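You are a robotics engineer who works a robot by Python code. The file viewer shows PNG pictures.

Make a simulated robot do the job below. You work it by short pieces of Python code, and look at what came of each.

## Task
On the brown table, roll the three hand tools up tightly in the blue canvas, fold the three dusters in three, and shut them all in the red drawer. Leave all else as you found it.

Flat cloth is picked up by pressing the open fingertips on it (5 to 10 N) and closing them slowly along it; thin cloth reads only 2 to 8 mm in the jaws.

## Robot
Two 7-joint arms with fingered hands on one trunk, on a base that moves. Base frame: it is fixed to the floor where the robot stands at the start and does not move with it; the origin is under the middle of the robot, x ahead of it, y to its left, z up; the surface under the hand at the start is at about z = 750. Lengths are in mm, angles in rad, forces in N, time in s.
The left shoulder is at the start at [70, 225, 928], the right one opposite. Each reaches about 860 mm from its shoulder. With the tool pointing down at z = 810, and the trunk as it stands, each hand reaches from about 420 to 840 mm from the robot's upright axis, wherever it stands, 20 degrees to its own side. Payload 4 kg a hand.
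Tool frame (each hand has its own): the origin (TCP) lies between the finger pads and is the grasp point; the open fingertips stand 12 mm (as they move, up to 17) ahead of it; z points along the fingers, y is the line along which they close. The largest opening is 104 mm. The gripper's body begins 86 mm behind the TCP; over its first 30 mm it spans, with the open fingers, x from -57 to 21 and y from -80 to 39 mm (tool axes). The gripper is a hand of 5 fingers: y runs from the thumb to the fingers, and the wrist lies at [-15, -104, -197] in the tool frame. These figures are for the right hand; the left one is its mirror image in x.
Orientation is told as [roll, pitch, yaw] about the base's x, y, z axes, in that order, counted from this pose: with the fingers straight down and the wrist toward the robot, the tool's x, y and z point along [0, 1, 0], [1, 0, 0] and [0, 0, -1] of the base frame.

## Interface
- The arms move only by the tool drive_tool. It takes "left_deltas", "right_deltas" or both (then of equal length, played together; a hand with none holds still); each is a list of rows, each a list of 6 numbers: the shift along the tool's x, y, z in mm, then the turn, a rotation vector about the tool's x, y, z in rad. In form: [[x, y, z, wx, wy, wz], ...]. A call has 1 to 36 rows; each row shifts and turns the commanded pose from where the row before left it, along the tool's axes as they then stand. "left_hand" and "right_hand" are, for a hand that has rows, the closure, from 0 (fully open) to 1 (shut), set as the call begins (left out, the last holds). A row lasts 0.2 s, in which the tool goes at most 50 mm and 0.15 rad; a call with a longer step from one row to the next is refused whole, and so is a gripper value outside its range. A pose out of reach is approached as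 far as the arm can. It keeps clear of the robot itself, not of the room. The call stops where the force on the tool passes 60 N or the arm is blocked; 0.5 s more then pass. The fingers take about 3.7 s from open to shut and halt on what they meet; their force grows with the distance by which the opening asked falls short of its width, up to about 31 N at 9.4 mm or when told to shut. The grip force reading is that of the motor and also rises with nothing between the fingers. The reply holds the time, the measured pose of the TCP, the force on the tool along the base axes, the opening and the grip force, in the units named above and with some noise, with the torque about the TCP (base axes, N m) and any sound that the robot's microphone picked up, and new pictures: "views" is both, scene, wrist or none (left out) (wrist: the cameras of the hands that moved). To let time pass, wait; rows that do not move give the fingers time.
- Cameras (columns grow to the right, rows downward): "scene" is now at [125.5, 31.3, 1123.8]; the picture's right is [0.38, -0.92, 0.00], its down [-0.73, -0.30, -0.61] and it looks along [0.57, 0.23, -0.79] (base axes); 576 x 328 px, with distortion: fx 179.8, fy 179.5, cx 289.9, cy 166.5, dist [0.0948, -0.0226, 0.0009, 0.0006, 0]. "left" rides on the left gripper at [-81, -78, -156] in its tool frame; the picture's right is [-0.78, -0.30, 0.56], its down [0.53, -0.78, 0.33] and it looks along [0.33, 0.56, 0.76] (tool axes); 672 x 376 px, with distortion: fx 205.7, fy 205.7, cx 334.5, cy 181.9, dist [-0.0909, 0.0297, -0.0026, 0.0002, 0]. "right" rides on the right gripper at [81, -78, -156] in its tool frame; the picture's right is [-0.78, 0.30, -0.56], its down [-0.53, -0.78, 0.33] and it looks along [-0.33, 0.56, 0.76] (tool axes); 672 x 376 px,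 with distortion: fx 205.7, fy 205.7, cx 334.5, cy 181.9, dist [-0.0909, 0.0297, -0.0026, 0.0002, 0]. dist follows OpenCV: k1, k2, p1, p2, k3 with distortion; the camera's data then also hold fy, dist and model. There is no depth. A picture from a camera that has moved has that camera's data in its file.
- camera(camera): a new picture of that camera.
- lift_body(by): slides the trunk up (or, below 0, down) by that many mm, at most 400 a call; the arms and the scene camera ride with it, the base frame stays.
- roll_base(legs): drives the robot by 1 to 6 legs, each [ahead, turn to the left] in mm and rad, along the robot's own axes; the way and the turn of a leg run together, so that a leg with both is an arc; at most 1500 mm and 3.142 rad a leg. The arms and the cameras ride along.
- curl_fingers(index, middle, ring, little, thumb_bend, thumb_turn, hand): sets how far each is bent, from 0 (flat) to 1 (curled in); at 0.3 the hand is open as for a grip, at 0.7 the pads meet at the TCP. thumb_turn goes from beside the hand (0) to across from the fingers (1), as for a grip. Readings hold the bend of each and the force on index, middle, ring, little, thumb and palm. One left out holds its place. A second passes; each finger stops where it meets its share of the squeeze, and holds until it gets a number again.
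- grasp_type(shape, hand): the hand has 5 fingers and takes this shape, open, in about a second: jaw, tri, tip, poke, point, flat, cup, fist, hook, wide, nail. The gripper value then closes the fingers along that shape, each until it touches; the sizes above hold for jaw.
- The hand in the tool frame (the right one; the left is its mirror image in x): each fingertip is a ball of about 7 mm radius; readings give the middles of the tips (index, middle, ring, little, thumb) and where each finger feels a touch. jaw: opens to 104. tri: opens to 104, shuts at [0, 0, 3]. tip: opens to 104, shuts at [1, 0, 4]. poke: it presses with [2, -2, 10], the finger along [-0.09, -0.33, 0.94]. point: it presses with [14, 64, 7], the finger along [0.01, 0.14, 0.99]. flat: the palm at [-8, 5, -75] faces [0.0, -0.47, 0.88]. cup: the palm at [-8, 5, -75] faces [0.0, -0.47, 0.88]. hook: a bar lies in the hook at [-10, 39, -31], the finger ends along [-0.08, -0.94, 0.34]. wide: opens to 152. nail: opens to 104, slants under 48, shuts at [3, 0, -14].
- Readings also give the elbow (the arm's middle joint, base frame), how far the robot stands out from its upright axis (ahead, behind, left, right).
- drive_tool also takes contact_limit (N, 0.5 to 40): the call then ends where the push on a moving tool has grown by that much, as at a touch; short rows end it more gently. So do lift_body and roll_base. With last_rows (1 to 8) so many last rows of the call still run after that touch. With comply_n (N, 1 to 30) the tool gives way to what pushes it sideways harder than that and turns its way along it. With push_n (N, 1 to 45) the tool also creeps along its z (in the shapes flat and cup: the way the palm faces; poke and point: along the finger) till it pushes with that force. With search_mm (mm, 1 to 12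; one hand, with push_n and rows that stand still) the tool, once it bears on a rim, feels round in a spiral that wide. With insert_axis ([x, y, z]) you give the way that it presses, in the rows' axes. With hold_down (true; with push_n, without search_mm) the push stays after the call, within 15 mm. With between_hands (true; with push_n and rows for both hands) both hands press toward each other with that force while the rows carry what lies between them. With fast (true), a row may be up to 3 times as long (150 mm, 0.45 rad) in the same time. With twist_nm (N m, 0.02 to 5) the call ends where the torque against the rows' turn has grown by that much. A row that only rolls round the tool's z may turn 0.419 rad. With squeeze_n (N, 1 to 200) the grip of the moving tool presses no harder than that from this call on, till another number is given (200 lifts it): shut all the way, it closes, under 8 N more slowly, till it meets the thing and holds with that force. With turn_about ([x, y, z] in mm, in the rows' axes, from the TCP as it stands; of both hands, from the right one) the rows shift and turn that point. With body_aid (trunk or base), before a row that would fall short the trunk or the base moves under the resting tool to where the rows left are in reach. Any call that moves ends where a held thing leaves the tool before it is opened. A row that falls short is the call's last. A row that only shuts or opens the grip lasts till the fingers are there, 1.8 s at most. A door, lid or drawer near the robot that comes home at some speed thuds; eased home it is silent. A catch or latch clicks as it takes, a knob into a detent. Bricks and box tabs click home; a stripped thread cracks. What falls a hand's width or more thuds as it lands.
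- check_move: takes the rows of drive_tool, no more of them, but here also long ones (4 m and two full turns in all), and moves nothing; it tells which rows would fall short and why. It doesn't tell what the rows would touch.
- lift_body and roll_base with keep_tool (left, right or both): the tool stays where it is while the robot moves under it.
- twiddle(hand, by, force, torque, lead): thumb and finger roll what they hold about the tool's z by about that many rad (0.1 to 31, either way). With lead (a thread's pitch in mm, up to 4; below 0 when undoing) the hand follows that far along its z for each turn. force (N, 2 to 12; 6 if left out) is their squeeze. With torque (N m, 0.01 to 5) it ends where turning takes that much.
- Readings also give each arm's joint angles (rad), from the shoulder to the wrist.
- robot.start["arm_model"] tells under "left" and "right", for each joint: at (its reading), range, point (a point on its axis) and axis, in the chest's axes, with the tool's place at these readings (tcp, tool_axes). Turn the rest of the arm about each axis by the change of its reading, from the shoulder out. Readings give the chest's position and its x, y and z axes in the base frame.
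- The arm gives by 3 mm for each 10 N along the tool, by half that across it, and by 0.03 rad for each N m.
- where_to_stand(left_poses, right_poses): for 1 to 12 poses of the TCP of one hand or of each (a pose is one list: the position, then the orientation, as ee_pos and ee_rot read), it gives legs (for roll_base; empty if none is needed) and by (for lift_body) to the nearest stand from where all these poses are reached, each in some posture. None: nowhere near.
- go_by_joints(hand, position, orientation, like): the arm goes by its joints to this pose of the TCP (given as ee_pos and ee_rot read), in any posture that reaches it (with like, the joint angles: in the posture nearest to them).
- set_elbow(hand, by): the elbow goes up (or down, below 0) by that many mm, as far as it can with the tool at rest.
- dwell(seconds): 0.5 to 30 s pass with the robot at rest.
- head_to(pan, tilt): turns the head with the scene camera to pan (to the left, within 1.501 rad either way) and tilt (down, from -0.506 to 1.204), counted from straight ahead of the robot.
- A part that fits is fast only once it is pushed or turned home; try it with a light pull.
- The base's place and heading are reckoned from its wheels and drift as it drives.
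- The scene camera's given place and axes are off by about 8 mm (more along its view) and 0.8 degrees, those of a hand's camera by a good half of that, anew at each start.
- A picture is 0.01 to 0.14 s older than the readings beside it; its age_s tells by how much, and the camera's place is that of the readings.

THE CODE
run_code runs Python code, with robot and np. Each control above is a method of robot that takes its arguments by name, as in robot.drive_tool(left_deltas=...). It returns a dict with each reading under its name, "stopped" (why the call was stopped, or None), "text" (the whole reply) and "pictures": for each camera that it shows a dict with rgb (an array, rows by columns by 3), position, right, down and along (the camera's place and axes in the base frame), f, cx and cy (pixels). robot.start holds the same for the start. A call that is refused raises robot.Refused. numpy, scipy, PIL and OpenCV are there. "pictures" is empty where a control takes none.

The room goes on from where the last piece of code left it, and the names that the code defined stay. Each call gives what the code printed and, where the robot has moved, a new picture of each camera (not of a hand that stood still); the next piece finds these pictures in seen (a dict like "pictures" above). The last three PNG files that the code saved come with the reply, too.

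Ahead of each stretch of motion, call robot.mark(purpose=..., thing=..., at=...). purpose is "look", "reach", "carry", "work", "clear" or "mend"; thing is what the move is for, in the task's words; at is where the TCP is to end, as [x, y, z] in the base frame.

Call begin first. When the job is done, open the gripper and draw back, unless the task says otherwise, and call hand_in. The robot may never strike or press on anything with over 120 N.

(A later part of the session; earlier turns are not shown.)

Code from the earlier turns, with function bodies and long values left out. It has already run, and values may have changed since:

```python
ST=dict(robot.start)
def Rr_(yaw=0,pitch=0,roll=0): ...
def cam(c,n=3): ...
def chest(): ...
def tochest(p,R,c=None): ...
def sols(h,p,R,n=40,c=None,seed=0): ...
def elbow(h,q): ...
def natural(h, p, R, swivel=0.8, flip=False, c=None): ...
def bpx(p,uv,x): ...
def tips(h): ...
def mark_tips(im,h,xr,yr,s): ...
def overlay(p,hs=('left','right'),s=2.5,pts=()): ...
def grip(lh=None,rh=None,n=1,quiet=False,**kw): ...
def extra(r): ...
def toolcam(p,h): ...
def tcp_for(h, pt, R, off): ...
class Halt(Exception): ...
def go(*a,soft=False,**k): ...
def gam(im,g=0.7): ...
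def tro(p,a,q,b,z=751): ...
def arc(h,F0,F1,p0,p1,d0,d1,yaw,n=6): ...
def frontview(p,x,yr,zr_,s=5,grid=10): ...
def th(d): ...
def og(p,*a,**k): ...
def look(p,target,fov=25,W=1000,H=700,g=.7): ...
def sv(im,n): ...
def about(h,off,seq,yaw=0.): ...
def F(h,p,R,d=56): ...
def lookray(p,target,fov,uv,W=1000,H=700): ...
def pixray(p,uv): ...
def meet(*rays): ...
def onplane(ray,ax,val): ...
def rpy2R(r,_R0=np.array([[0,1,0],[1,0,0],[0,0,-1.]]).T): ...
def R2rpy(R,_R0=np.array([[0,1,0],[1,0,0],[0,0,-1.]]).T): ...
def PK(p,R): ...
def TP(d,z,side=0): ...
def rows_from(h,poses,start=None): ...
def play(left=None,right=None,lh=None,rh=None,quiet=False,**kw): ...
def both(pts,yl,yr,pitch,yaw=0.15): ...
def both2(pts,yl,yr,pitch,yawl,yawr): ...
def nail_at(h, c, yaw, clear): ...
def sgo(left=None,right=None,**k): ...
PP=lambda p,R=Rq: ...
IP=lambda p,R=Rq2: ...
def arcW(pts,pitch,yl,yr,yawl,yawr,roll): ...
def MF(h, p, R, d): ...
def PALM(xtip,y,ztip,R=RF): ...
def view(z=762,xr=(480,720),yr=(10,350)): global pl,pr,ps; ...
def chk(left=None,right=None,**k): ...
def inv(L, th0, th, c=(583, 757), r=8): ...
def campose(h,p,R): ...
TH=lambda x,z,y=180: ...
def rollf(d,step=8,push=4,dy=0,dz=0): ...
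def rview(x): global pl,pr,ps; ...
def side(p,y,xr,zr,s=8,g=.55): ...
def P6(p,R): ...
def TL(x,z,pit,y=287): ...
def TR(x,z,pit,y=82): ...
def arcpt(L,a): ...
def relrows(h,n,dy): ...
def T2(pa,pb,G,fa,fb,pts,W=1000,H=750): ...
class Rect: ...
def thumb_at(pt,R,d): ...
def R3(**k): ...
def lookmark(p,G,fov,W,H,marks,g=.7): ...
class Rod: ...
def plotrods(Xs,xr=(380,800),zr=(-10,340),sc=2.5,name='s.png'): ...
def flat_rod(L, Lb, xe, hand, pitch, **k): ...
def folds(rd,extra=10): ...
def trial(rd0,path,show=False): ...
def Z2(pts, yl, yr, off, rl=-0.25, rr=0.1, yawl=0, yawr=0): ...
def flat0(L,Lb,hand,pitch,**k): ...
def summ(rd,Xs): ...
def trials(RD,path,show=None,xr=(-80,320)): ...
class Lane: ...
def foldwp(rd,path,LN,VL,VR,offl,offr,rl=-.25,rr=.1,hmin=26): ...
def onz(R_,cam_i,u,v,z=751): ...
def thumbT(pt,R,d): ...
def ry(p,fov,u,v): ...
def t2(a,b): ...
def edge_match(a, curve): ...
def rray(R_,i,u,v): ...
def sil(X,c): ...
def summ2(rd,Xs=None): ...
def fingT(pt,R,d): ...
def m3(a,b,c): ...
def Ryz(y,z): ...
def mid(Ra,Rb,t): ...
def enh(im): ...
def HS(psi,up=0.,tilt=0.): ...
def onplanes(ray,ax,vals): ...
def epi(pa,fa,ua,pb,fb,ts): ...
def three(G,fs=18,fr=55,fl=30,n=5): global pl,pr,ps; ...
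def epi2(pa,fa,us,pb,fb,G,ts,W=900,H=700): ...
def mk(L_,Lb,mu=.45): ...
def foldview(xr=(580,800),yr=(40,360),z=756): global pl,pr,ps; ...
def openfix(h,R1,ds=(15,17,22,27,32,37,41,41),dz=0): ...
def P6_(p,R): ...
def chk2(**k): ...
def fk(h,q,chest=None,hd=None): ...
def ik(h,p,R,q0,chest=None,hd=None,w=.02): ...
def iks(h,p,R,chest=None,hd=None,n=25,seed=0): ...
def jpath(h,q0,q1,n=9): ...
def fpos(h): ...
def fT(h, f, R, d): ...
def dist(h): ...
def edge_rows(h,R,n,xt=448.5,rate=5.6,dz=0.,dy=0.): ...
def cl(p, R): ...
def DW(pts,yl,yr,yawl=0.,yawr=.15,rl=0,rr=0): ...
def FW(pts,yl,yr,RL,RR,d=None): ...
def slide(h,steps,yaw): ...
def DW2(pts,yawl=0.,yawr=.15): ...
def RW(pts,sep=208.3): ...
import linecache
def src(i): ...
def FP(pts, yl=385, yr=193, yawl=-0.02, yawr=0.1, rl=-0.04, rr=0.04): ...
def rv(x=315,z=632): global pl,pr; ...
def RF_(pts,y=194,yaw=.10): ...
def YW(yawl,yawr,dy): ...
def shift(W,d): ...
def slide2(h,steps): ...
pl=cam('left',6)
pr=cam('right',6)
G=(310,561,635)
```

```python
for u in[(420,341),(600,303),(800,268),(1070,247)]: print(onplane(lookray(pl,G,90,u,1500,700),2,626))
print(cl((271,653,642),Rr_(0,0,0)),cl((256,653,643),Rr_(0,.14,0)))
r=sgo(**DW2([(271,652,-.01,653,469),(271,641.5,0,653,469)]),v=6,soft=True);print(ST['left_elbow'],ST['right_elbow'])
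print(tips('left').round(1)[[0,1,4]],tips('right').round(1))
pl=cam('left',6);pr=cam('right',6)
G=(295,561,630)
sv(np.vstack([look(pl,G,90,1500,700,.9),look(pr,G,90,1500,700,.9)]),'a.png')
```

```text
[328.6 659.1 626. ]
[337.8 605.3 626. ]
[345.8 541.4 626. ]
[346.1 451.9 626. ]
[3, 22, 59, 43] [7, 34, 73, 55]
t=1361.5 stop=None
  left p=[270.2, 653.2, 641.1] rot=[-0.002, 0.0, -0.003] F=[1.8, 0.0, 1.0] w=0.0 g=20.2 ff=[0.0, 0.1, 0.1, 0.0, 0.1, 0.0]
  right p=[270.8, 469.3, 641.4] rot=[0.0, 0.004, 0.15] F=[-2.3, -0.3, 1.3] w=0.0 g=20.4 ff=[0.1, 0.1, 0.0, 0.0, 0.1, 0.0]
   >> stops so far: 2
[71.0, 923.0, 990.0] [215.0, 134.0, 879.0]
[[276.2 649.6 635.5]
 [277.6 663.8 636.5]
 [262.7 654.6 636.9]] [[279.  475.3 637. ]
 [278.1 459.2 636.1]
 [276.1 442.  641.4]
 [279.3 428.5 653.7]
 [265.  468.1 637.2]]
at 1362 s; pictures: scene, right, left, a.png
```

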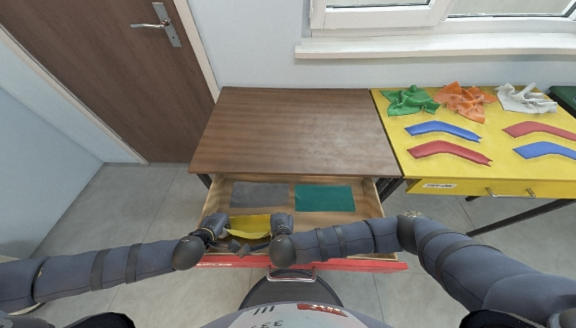

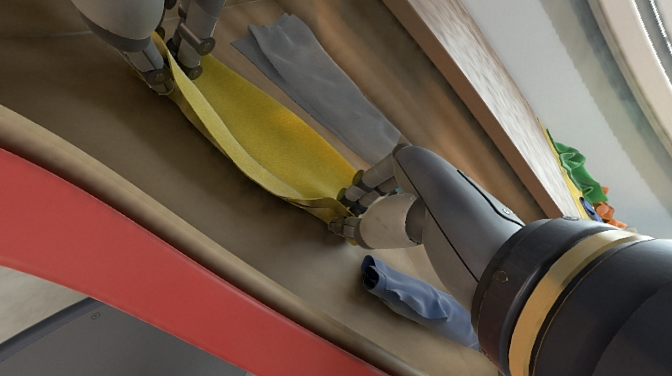

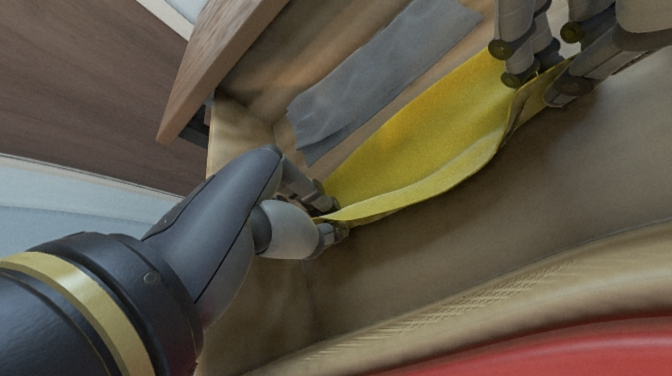

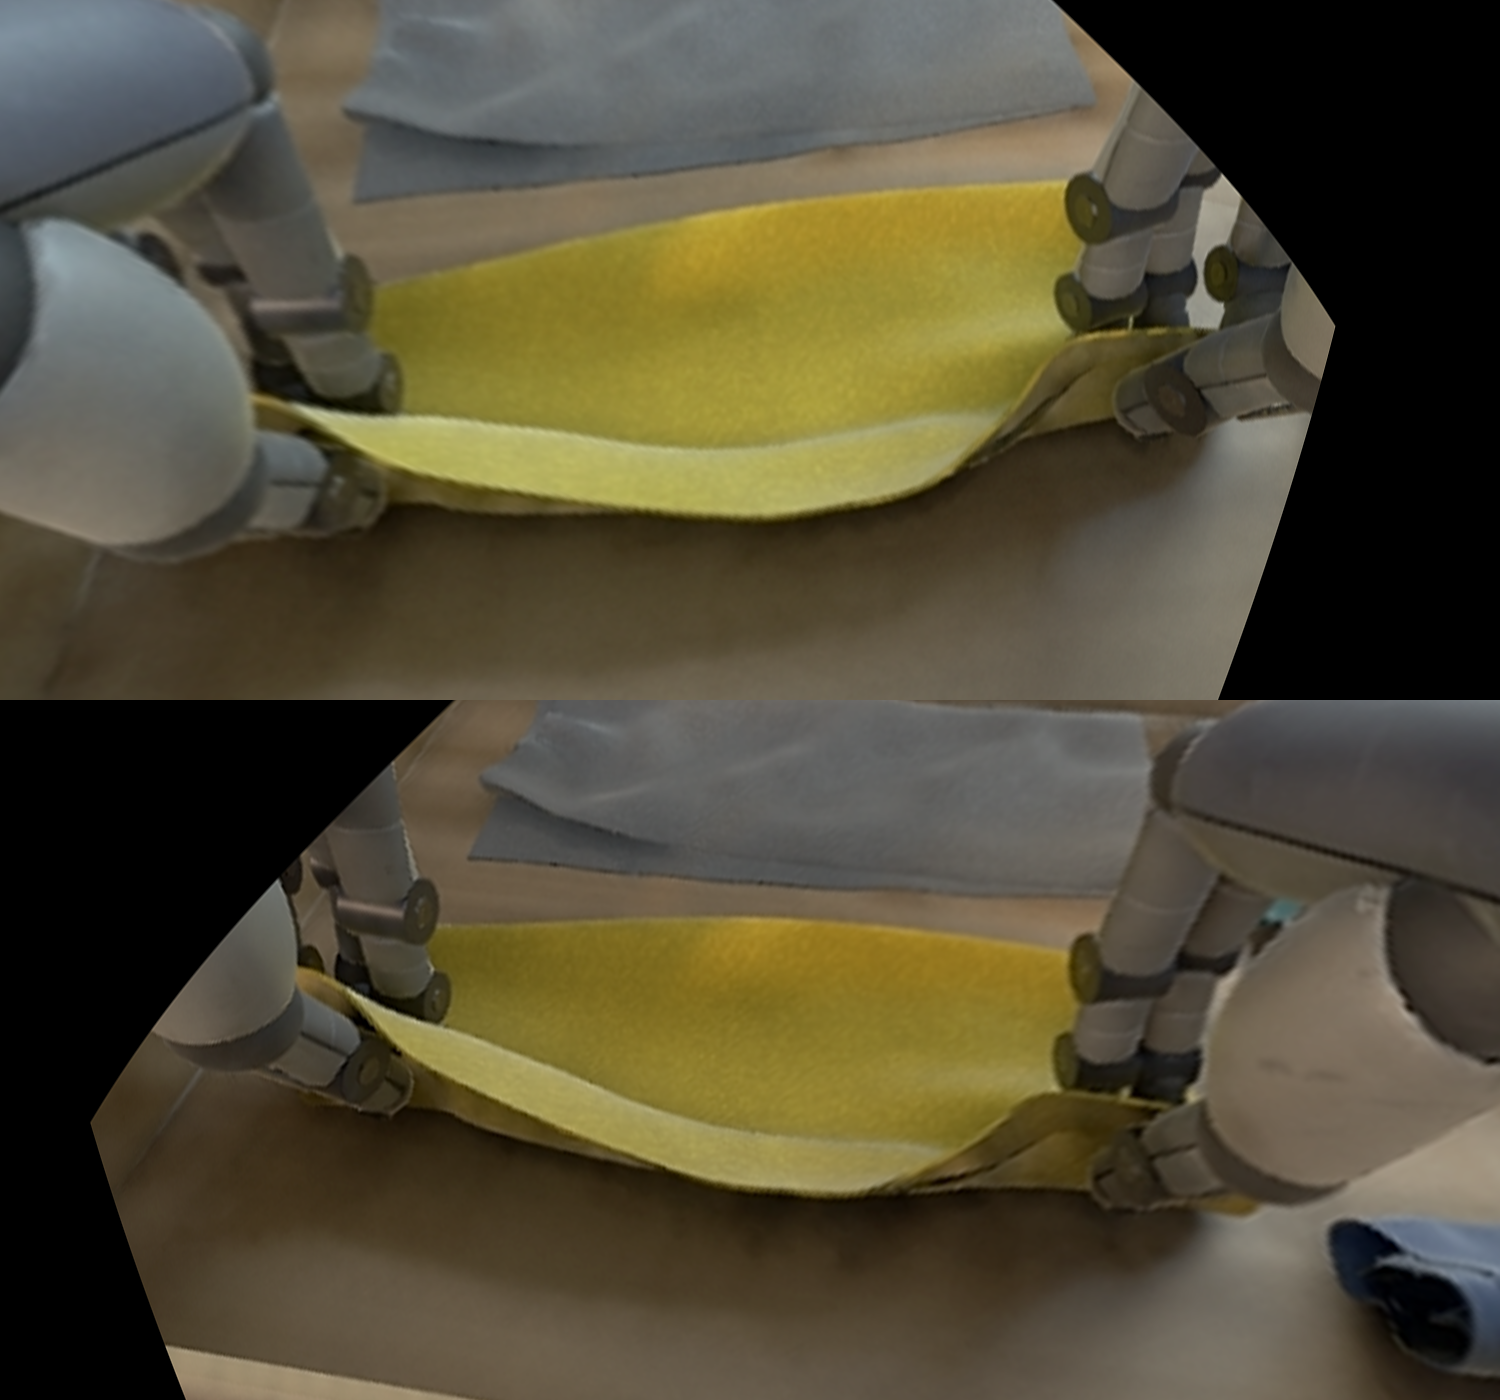

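```python
robot.mark(purpose='clear',thing='yellow duster',at=[256,561,643])
n=10
pts=[(270.5-14.5*min(1,(i+1)/8),641.5+1.5*min(1,(i+1)/8),.15*min(1,(i+1)/7),653,469) for i in range(n)]
print([cl((p[0],653,p[1]),Rr_(0,p[2],0))[0] for p in pts])
r=play(**DW2(pts),lh=.56,rh=.56,squeeze_n=200)
print(tips('left').round(1)[[0,1,4]],tips('right').round(1)[[0,1,4]],ST['right_elbow'])
pl=cam('left',6);pr=cam('right',6)
G=(290,561,630)
sv(np.vstack([look(pl,G,90,1500,700,.9),look(pr,G,90,1500,700,.9)]),'a.png')
```

```text
[3, 4, 5, 6, 7, 8, 9, 8, 8, 8]
t=1363.6 stop=None
  left p=[256.5, 652.7, 642.7] rot=[0.0, 0.152, 0.005] F=[1.5, -0.2, -0.6] w=45.9 g=0.1 ff=[0.1, 0.0, 0.1, 0.1, 0.1, 0.0]
  right p=[256.2, 468.4, 642.4] rot=[-0.007, 0.145, 0.15] F=[1.6, 0.2, -2.0] w=46.2 g=0.0 ff=[0.1, 0.0, 0.1, 0.1, 0.1, 0.1]
   >> left_mean force: [1.42, 0.02, -0.51]
   >> right_mean force: [1.67, 0.11, -2.03]
   >> stops so far: 2
[[286.1 646.8 634.3]
 [285.4 664.  634.2]
 [225.  653.2 644.7]] [[284.  478.2 633.3]
 [287.1 461.9 634.5]
 [225.3 463.8 644.7]] [219.0, 136.0, 882.0]
at 1364 s; pictures: scene, right, left, a.png
```

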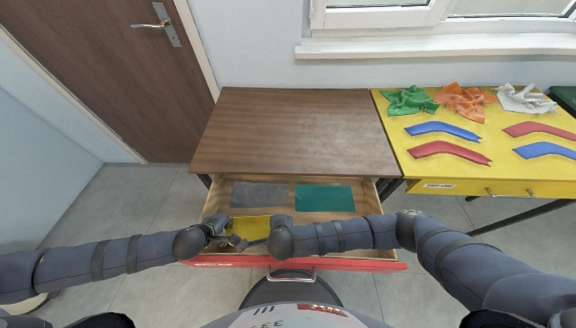

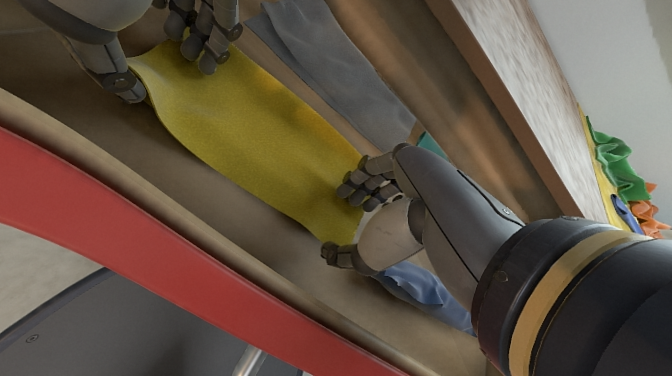

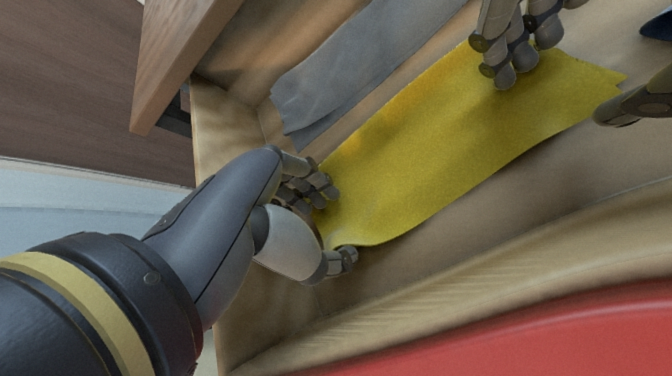

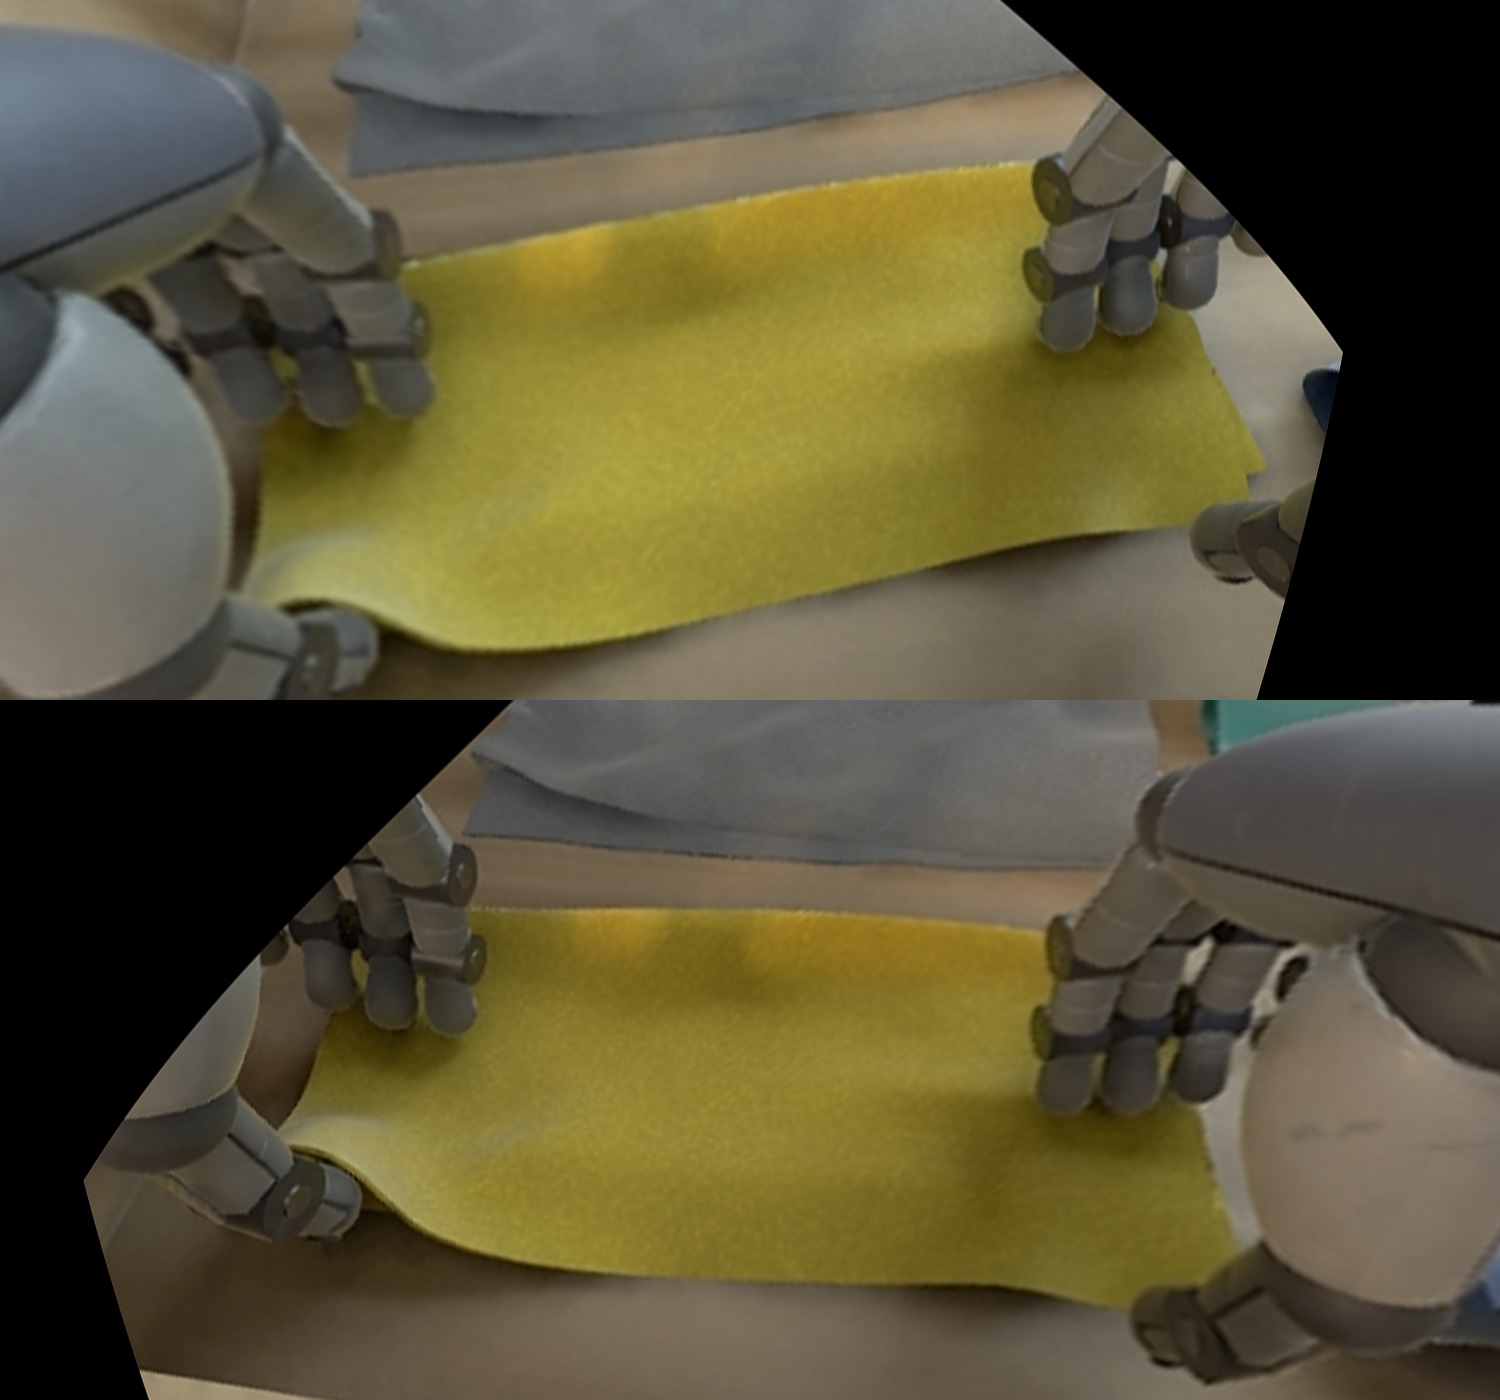

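```python
Lw=[(np.array((x,653,z),float),Rr_(0,p,0)) for x,z,p in[(255,644,.18),(253,645.5,.21),(252,647,.24),(251,649,.26),(251,654,.26),(252,664,.26),(255,680,.24),(262,700,.2)]]
Rw=[(np.array((x,y,z),float),Rr_(.15,p,0)) for x,y,z,p in[(256,468,645,.15),(256,468,649,.15),(256,468,655,.16),(256,468,662,.16),(257,468,670,.16),(258,467,680,.16),(261,466,692,.16),(266,464,706,.15)]]
c=robot.check_move(left_deltas=rows_from('left',Lw),right_deltas=rows_from('right',Rw))['text'].split('\n')[0];print(c)
if 'every row' in c:
    r=play(left=Lw,right=Rw,lh=.44)
    print(ST['left_elbow'],ST['right_elbow'])
    pl=cam('left',8);pr=cam('right',8)
    xr,yr=(200,510),(400,730)
    sv(np.hstack([og(pl,xr,yr,623,2.9,20),og(pr,xr,yr,623,2.9,20)]),'a.png')
```

```text
every row is in reach
t=1365.7 stop=None
  left p=[262.1, 652.8, 700.9] rot=[0.003, 0.203, -0.002] F=[1.3, -0.6, -0.6] w=56.7 g=0.1 ff=[0.0, 0.0, 0.0, 0.1, 0.0, 0.1]
  right p=[265.4, 464.5, 706.9] rot=[0.003, 0.152, 0.15] F=[-0.1, -0.1, -0.7] w=46.2 g=0.1 ff=[0.0, 0.0, 0.1, 0.1, 0.0, 0.0]
   >> stops so far: 2
[84.0, 935.0, 1022.0] [238.0, 131.0, 898.0]
at 1366 s; pictures: scene, right, left, a.png
```

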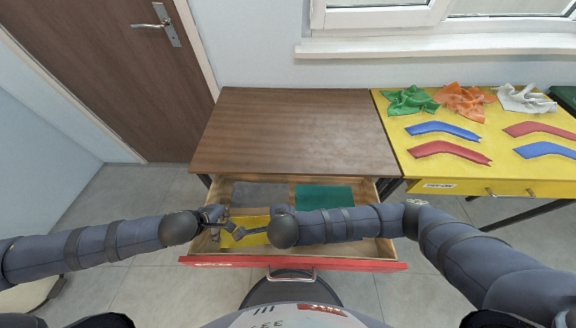

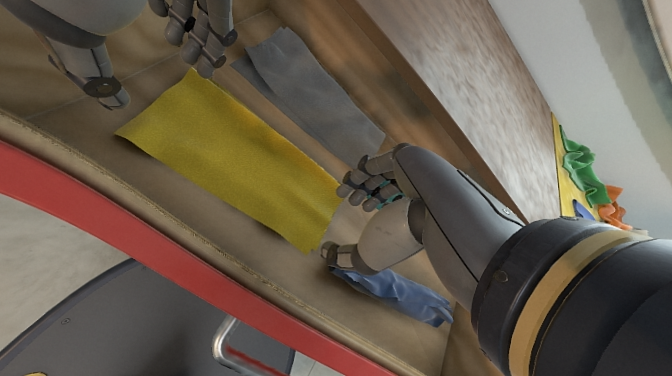

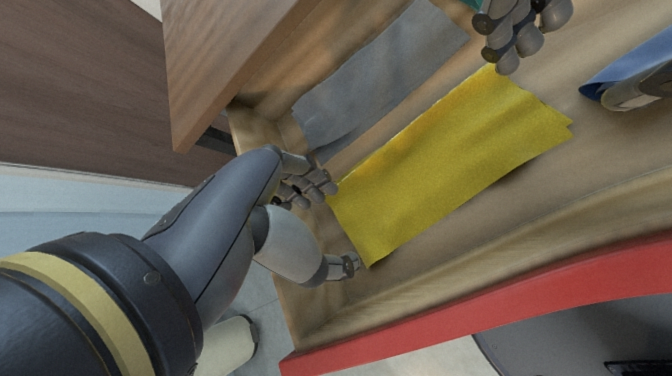

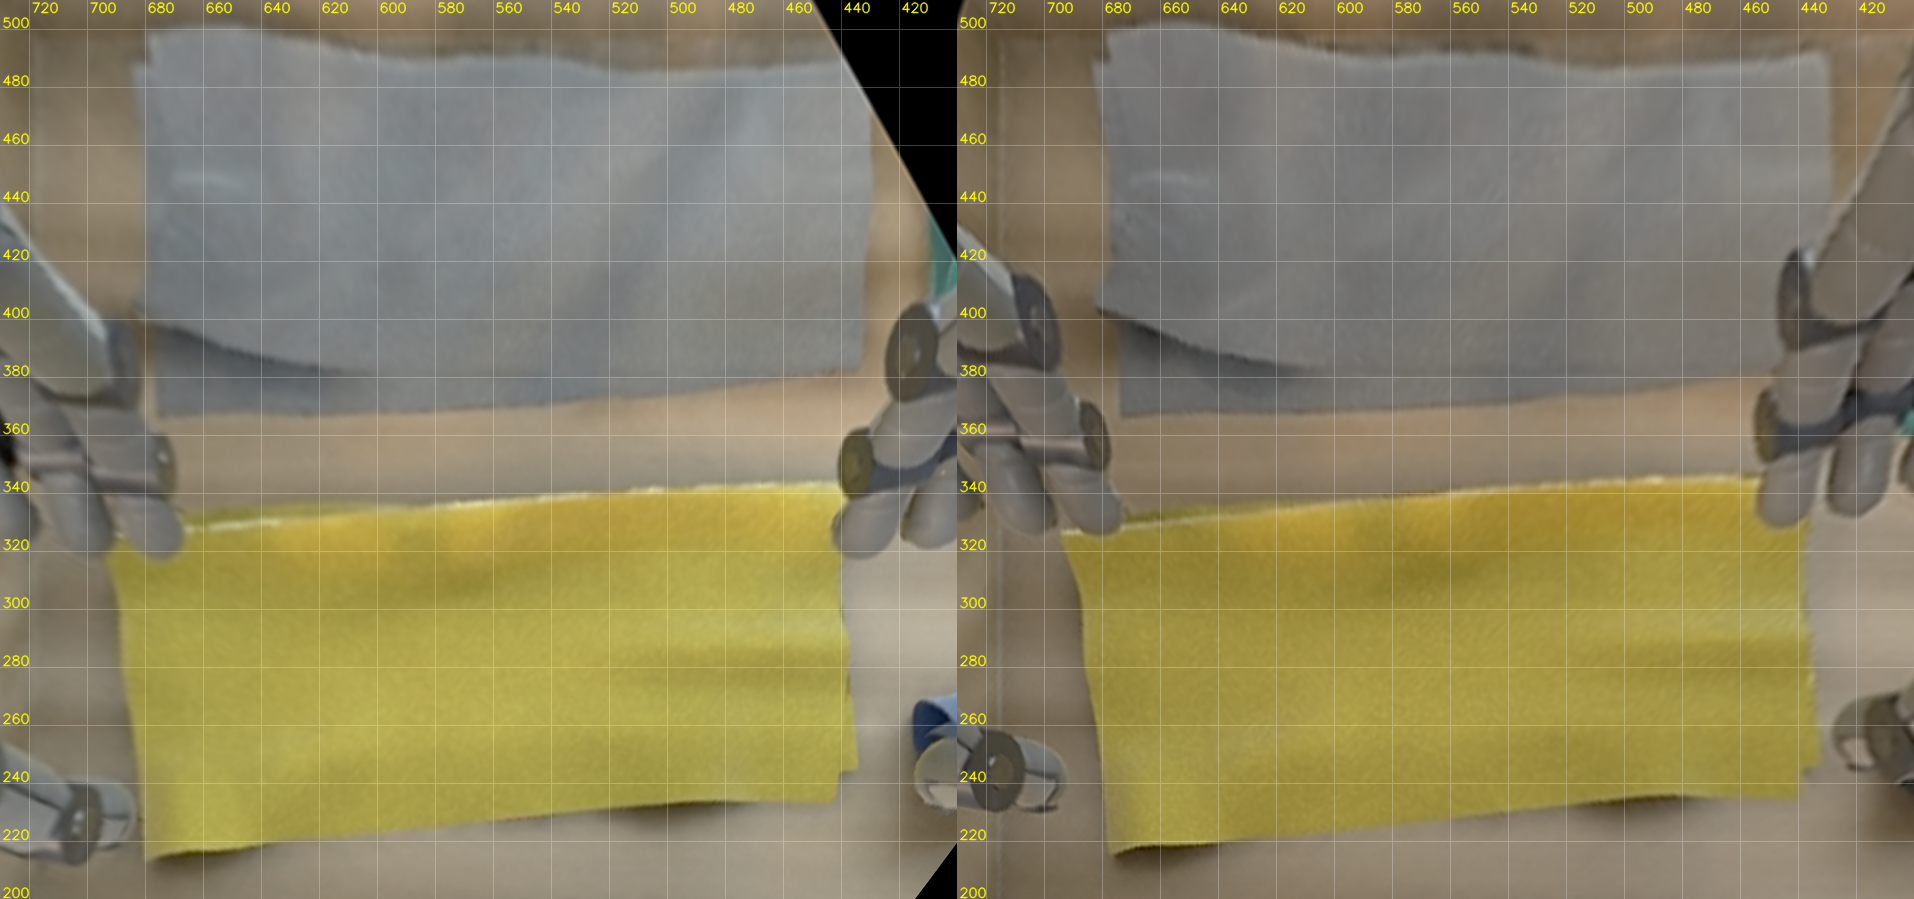

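```python
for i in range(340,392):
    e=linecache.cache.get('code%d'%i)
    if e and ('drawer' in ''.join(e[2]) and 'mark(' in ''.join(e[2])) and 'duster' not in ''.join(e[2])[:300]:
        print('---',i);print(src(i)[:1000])
print(ST['robot x, y, heading'],ST['right_joint angles'])
```

```text
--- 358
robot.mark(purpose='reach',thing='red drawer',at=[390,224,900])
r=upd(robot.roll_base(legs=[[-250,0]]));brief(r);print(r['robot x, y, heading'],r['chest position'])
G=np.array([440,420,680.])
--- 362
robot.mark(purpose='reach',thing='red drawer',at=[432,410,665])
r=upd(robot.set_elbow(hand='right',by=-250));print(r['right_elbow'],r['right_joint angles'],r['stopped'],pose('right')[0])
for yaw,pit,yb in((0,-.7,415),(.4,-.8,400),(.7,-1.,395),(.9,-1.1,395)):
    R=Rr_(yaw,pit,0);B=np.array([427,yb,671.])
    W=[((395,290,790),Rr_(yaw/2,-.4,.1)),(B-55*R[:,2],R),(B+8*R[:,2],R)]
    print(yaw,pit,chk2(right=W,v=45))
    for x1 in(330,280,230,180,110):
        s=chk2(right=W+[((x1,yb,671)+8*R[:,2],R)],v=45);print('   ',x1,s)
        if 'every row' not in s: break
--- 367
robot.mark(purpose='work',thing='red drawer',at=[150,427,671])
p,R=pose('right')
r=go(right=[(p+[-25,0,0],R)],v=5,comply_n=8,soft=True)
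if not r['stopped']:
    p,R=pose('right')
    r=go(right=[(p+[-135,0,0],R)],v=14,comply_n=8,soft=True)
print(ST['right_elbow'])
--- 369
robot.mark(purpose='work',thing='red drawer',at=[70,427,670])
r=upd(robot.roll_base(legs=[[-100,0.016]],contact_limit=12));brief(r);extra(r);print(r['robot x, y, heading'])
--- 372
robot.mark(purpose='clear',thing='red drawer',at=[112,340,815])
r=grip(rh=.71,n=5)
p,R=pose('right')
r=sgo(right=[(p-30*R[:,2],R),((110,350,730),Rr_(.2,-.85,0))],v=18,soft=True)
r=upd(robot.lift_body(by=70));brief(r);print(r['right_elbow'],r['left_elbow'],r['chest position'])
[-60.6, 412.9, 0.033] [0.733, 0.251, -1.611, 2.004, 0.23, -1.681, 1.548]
at 1366 s; pictures: none, as the robot has not moved
```

```python
for back in(50,75,100):
  for yw,pt,y in((0,-1.0,315),(.3,-.9,315),(.5,-.8,315)):
    R=Rr_(yw,pt,0)
    W=[((270,440,790),Rr_(.15,.05,0)),((250,350,815),Rr_(.15,-.3,0)),((130+back,y,790),Rr_(yw,-.7,0)),((128+back,y,700),R),((150+back,y,692),R),((448+back,y,692),R)]
    print(back,yw,pt,chk2(right=W,v=30))
```

```text
50 0 -1.0 32 right hand would fall short: row 8, 9, 10, 11, 12, 13, 14, 15, 16, 17, 18 (row 8: the arm would meet the robot's body; short by 20.0 mm and 0.07 rad; another posture of the arm reaches the last pose
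50 0.3 -0.9 32 right hand would fall short: row 8, 9, 10, 11, 12, 13, 14, 15, 16, 17, 18 (row 8: the arm would meet the robot's body; short by 20.0 mm and 0.07 rad; another posture of the arm reaches the last pose
50 0.5 -0.8 35 right hand would fall short: row 8, 9, 10, 11, 12, 13, 14, 15, 16, 17, 18, 19, 20 (row 8: the arm would meet the robot's body; short by 13.0 mm and 0.052 rad; another posture of the arm reaches the last pose
75 0 -1.0 32 right hand would fall short: row 8, 9, 10, 11, 12, 13, 14, 15, 16, 17, 18 (row 8: the arm would meet the robot's body; short by 22.0 mm and 0.07 rad; another posture of the arm reaches the last pose
75 0.3 -0.9 32 right hand would fall short: row 8, 9, 10, 11, 12, 13, 14, 15, 16, 17, 18 (row 8: the arm would meet the robot's body; short by 22.0 mm and 0.07 rad; another posture of the arm reaches the last pose
75 0.5 -0.8 35 right hand would fall short: row 8, 9, 10, 11, 12, 13, 14, 15, 16, 17, 18, 19, 20 (row 8: the arm would meet the robot's body; short by 13.0 mm and 0.052 rad; another posture of the arm reaches the last pose
100 0 -1.0 32 right hand would fall short: row 8, 9, 10, 11, 12, 13, 14, 15, 16, 17, 18 (row 8: the arm would meet the robot's body; short by 22.0 mm and 0.07 rad; another posture of the arm reaches the last pose
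100 0.3 -0.9 32 right hand would fall short: row 8, 9, 10, 11, 12, 13, 14, 15, 16, 17, 18 (row 8: the arm would meet the robot's body; short by 22.0 mm and 0.07 rad; another posture of the arm reaches the last pose
100 0.5 -0.8 35 right hand would fall short: row 8, 9, 10, 11, 12, 13, 14, 15, 16, 17, 18, 19, 20 (row 8: the arm would meet the robot's body; short by 15.0 mm and 0.052 rad; another posture of the arm reaches the last pose
at 1366 s; pictures: scene
```

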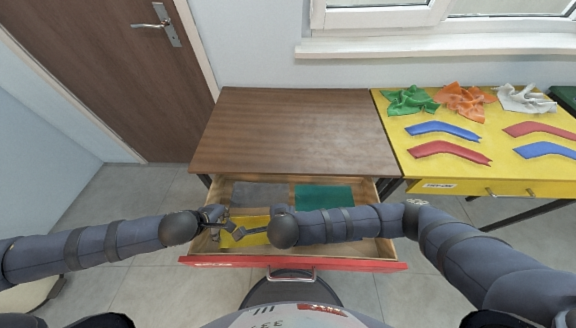

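```python
robot.mark(purpose='clear',thing='red drawer',at=[330,290,800])
W=dict(left=[((285,655,750),Rr_(0,.15,0)),((340,690,810),Rr_(0,0,0))],right=[((285,440,760),Rr_(.15,.12,0)),((335,290,800),Rr_(.15,0,0))])
print(chk2(**W,v=25))
r=sgo(**W,v=25,rh=.56)
print(ST['left_elbow'],ST['right_elbow'])
ps=cam('scene',10);pl=cam('left',8);pr=cam('right',8)
xr,yr=(170,520),(90,740)
sv(np.vstack([og(ps,xr,yr,625,2.2,50),og(pr,xr,yr,625,2.2,50)]),'a.png')
```

```text
13 every row is in reach
t=1368.7 stop=None
  left p=[339.3, 689.4, 809.8] rot=[0.0, 0.003, 0.0] F=[2.2, 0.4, 0.3] w=56.7 g=0.0 ff=[0.0, 0.0, 0.0, 0.0, 0.1, 0.1]
  right p=[335.1, 289.4, 799.2] rot=[0.0, 0.002, 0.154] F=[-0.5, -1.0, -0.7] w=46.2 g=0.1 ff=[0.0, 0.1, 0.1, 0.1, 0.0, 0.0]
   >> stops so far: 2
[68.0, 955.0, 1081.0] [201.0, -50.0, 997.0]
at 1369 s; pictures: scene, right, left, a.png
```

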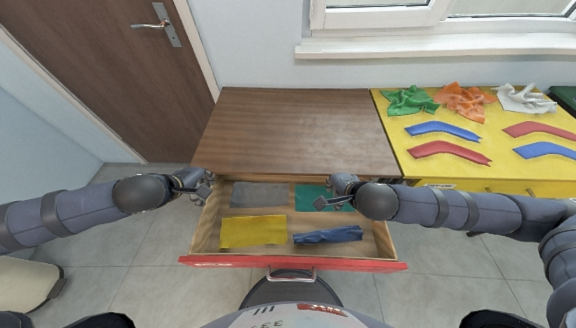

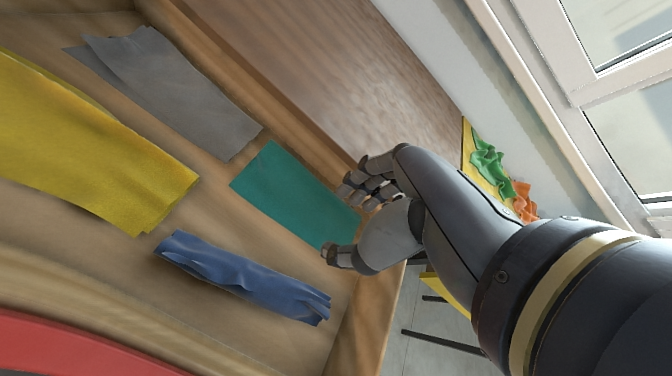

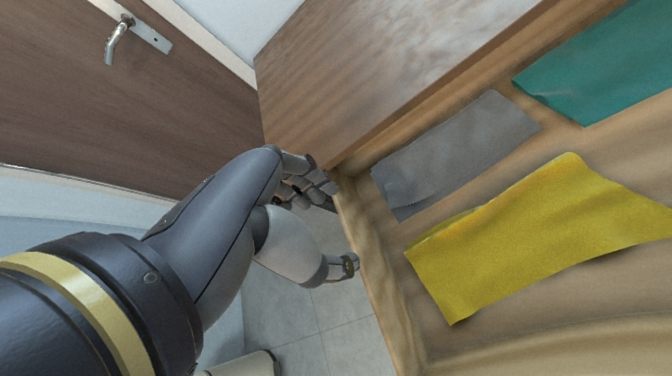

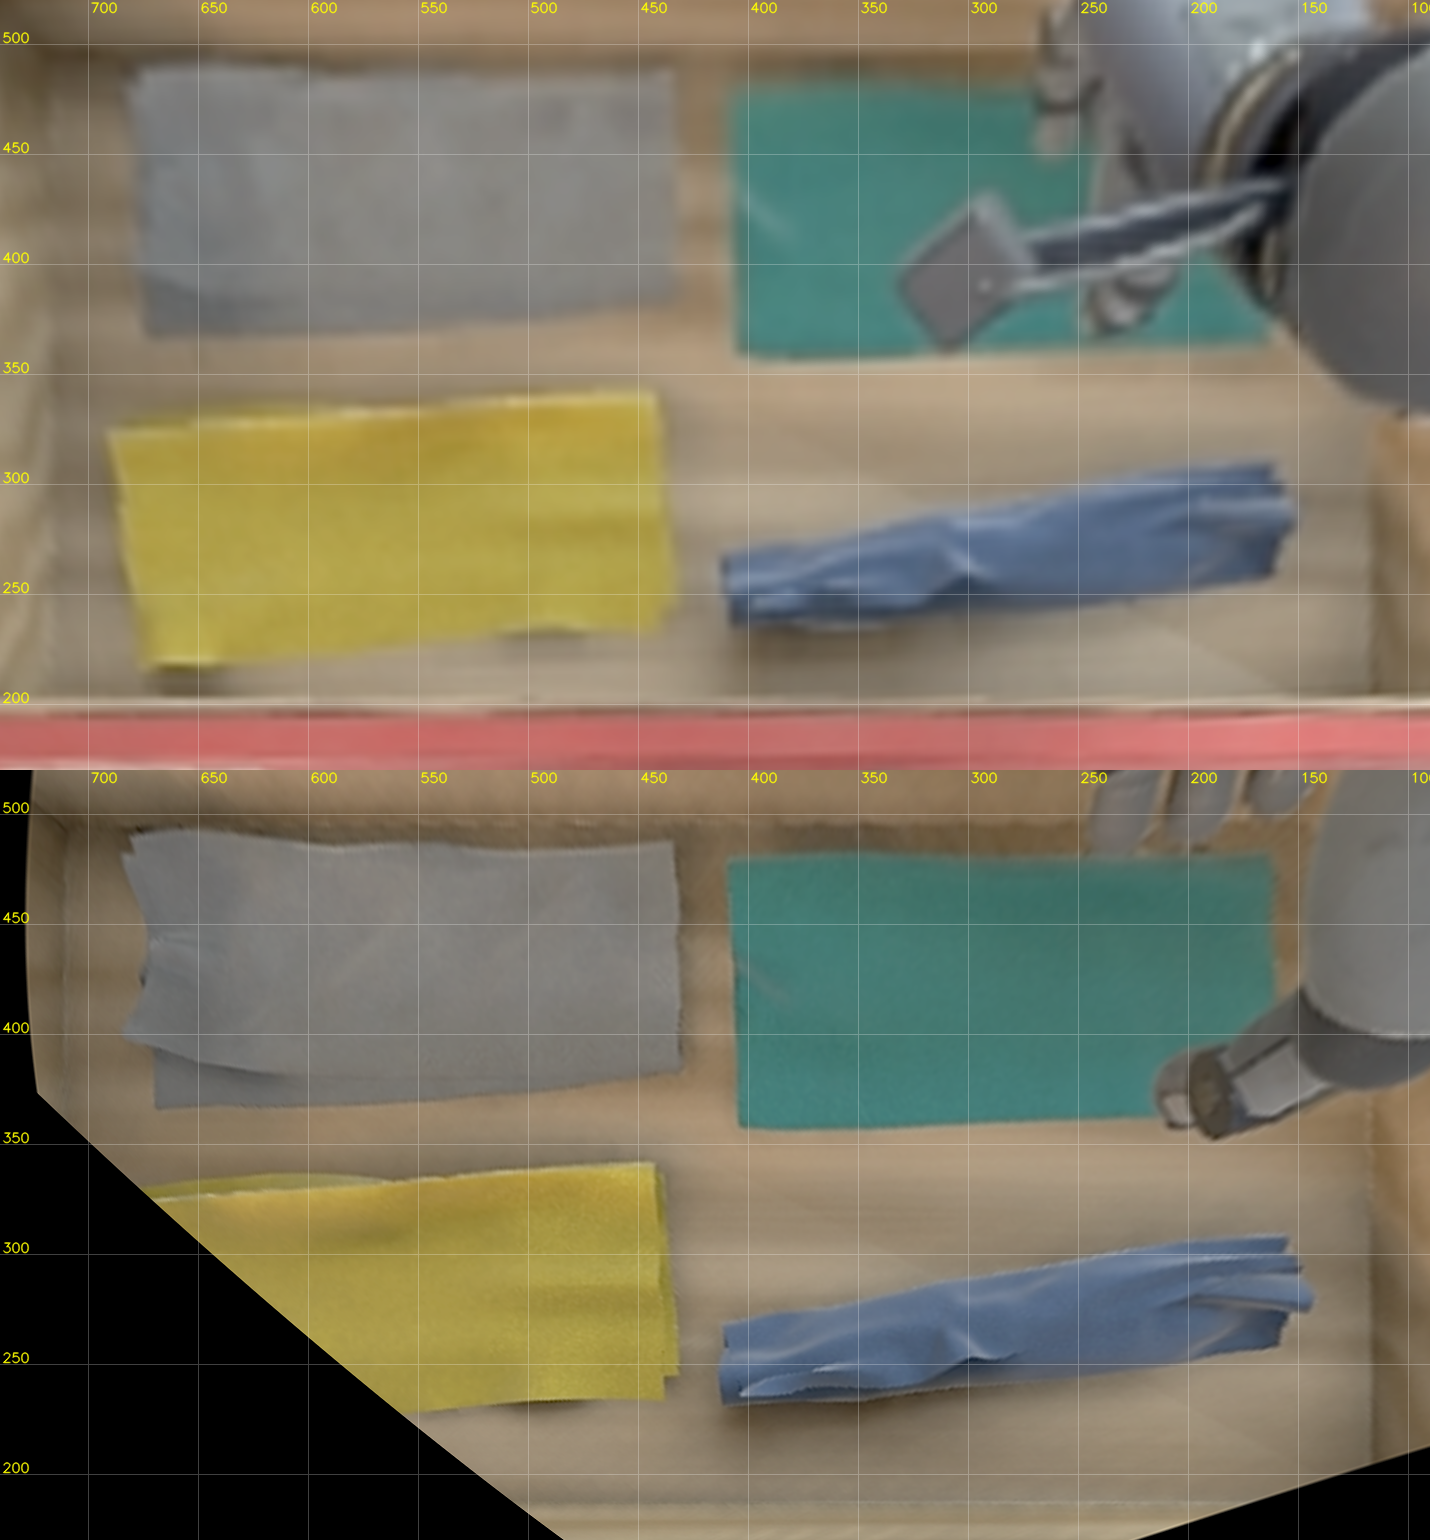

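```python
pr=cam('right',16);pl=cam('left',16);print(pr['position'],pl['position'])
sv(np.vstack([np.hstack([enh(look(pr,(300,442,625),24,950,650,.8)),enh(look(pl,(300,442,625),24,950,650,.8))]),np.hstack([enh(look(pr,(330,610,625),26,950,650,.8)),enh(look(pl,(325,630,625),30,950,650,.8))])]),'a.png')
```

```text
[241.42887621 362.32433622 958.75037182] [265.25837776 607.84991843 965.84630609]
at 1369 s; pictures: a.png
```

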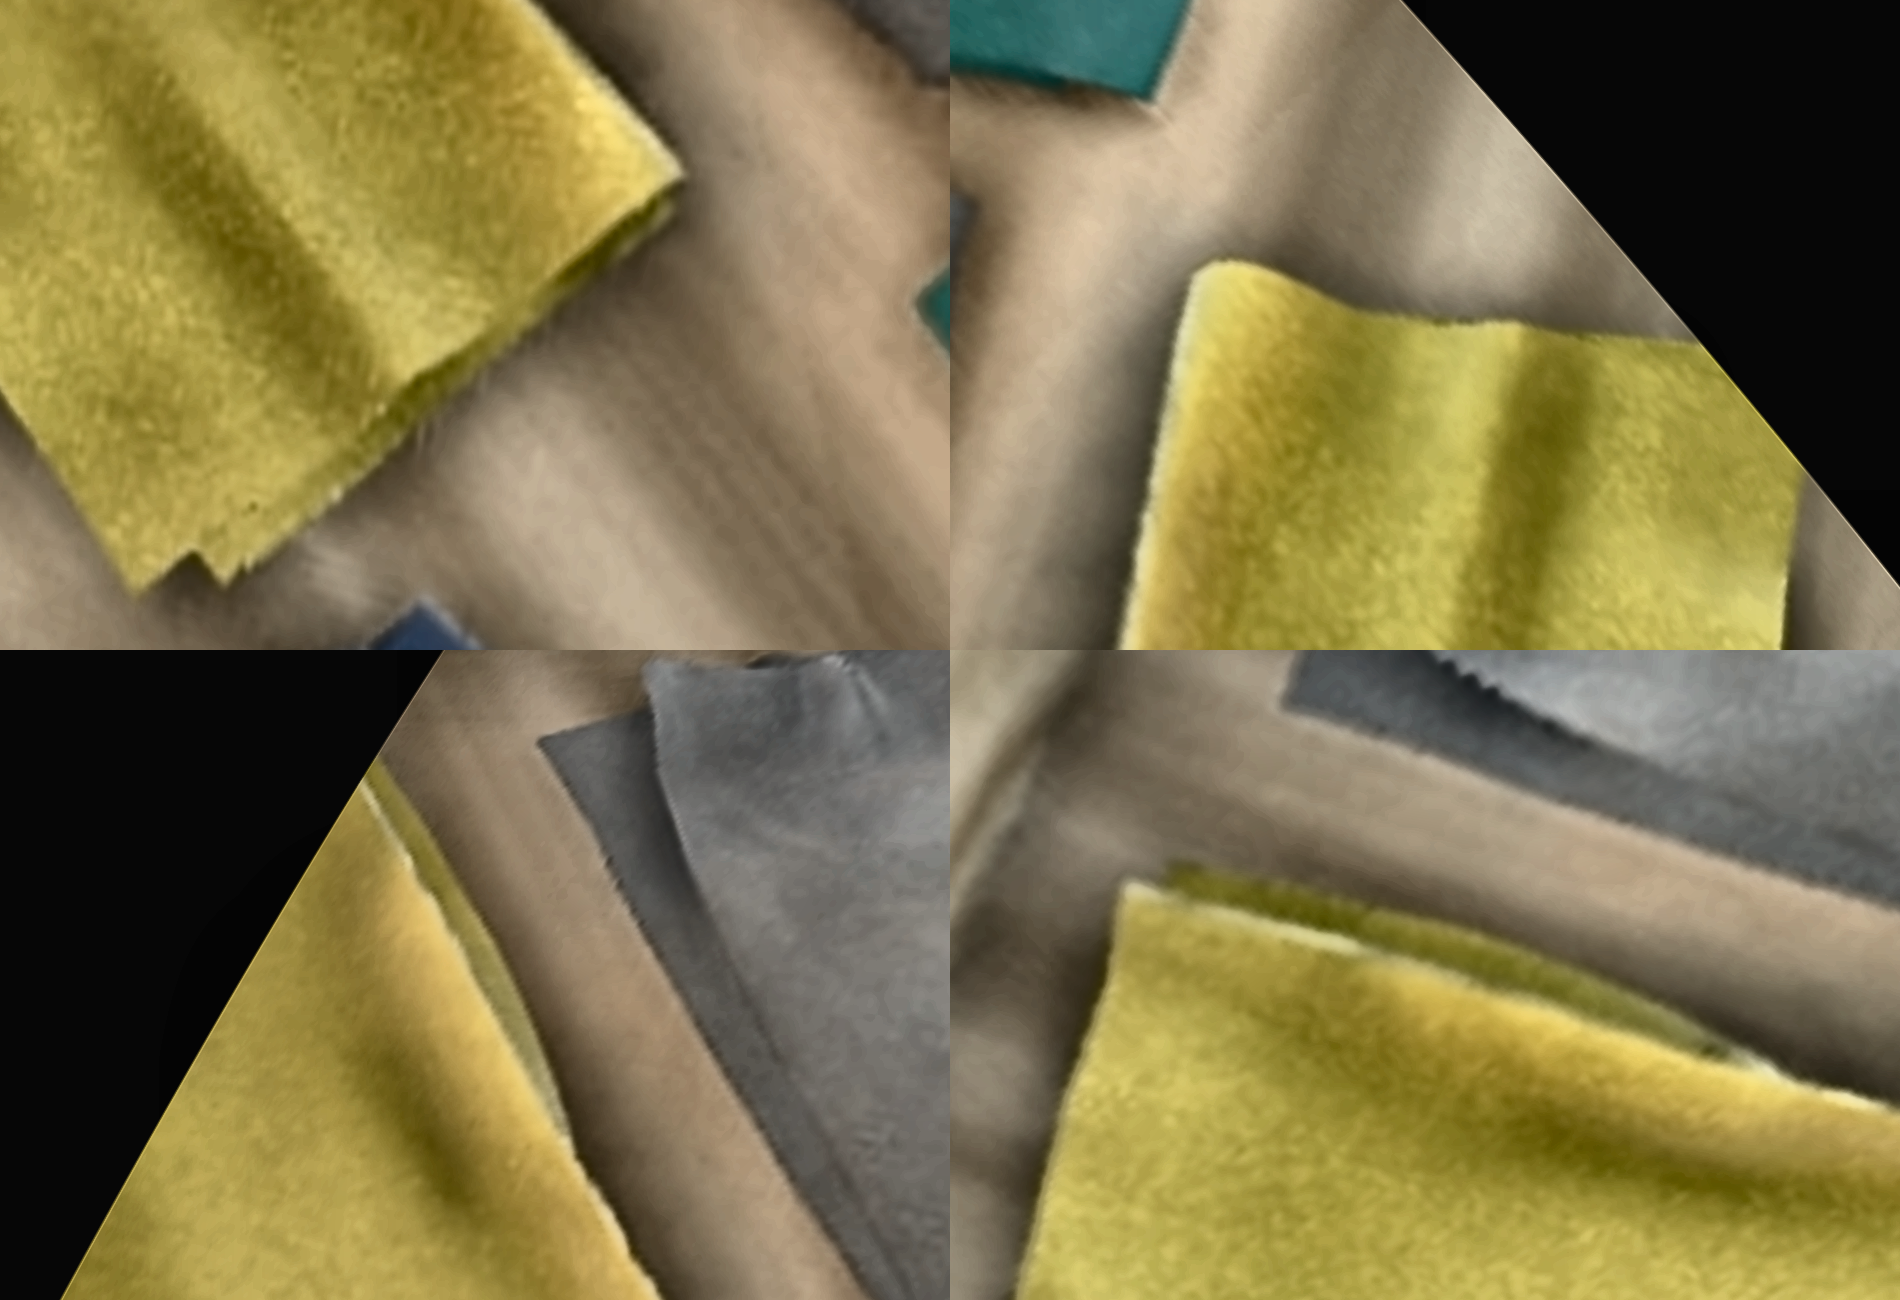

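```python
T2(pr,pl,(300,442,625),24,24,{'far corner':((683,177),(245,272)),'ridge':((392,385),(570,324))},950,650)
for u in[(675,205),(600,268),(500,345),(230,585)]: print(u,onplane(lookray(pr,(300,442,625),24,u,950,650),2,621))
xr,yr=(210,360),(420,710)
sv(np.vstack([enh(og(pr,xr,yr,622,5,20)),enh(og(pl,xr,yr,622,5,20))]),'a.png')
```

```text
far corner [340.3 441.5 627.8] [0.0, 0.0]
ridge [283.7 440.7 629.4] [0.3, 0.3]
(675, 205) [338.4 440.1 621. ]
(600, 268) [322.3 438.8 621. ]
(500, 345) [301.9 438.  621. ]
(230, 585) [246.1 431.8 621. ]
at 1369 s; pictures: a.png
```

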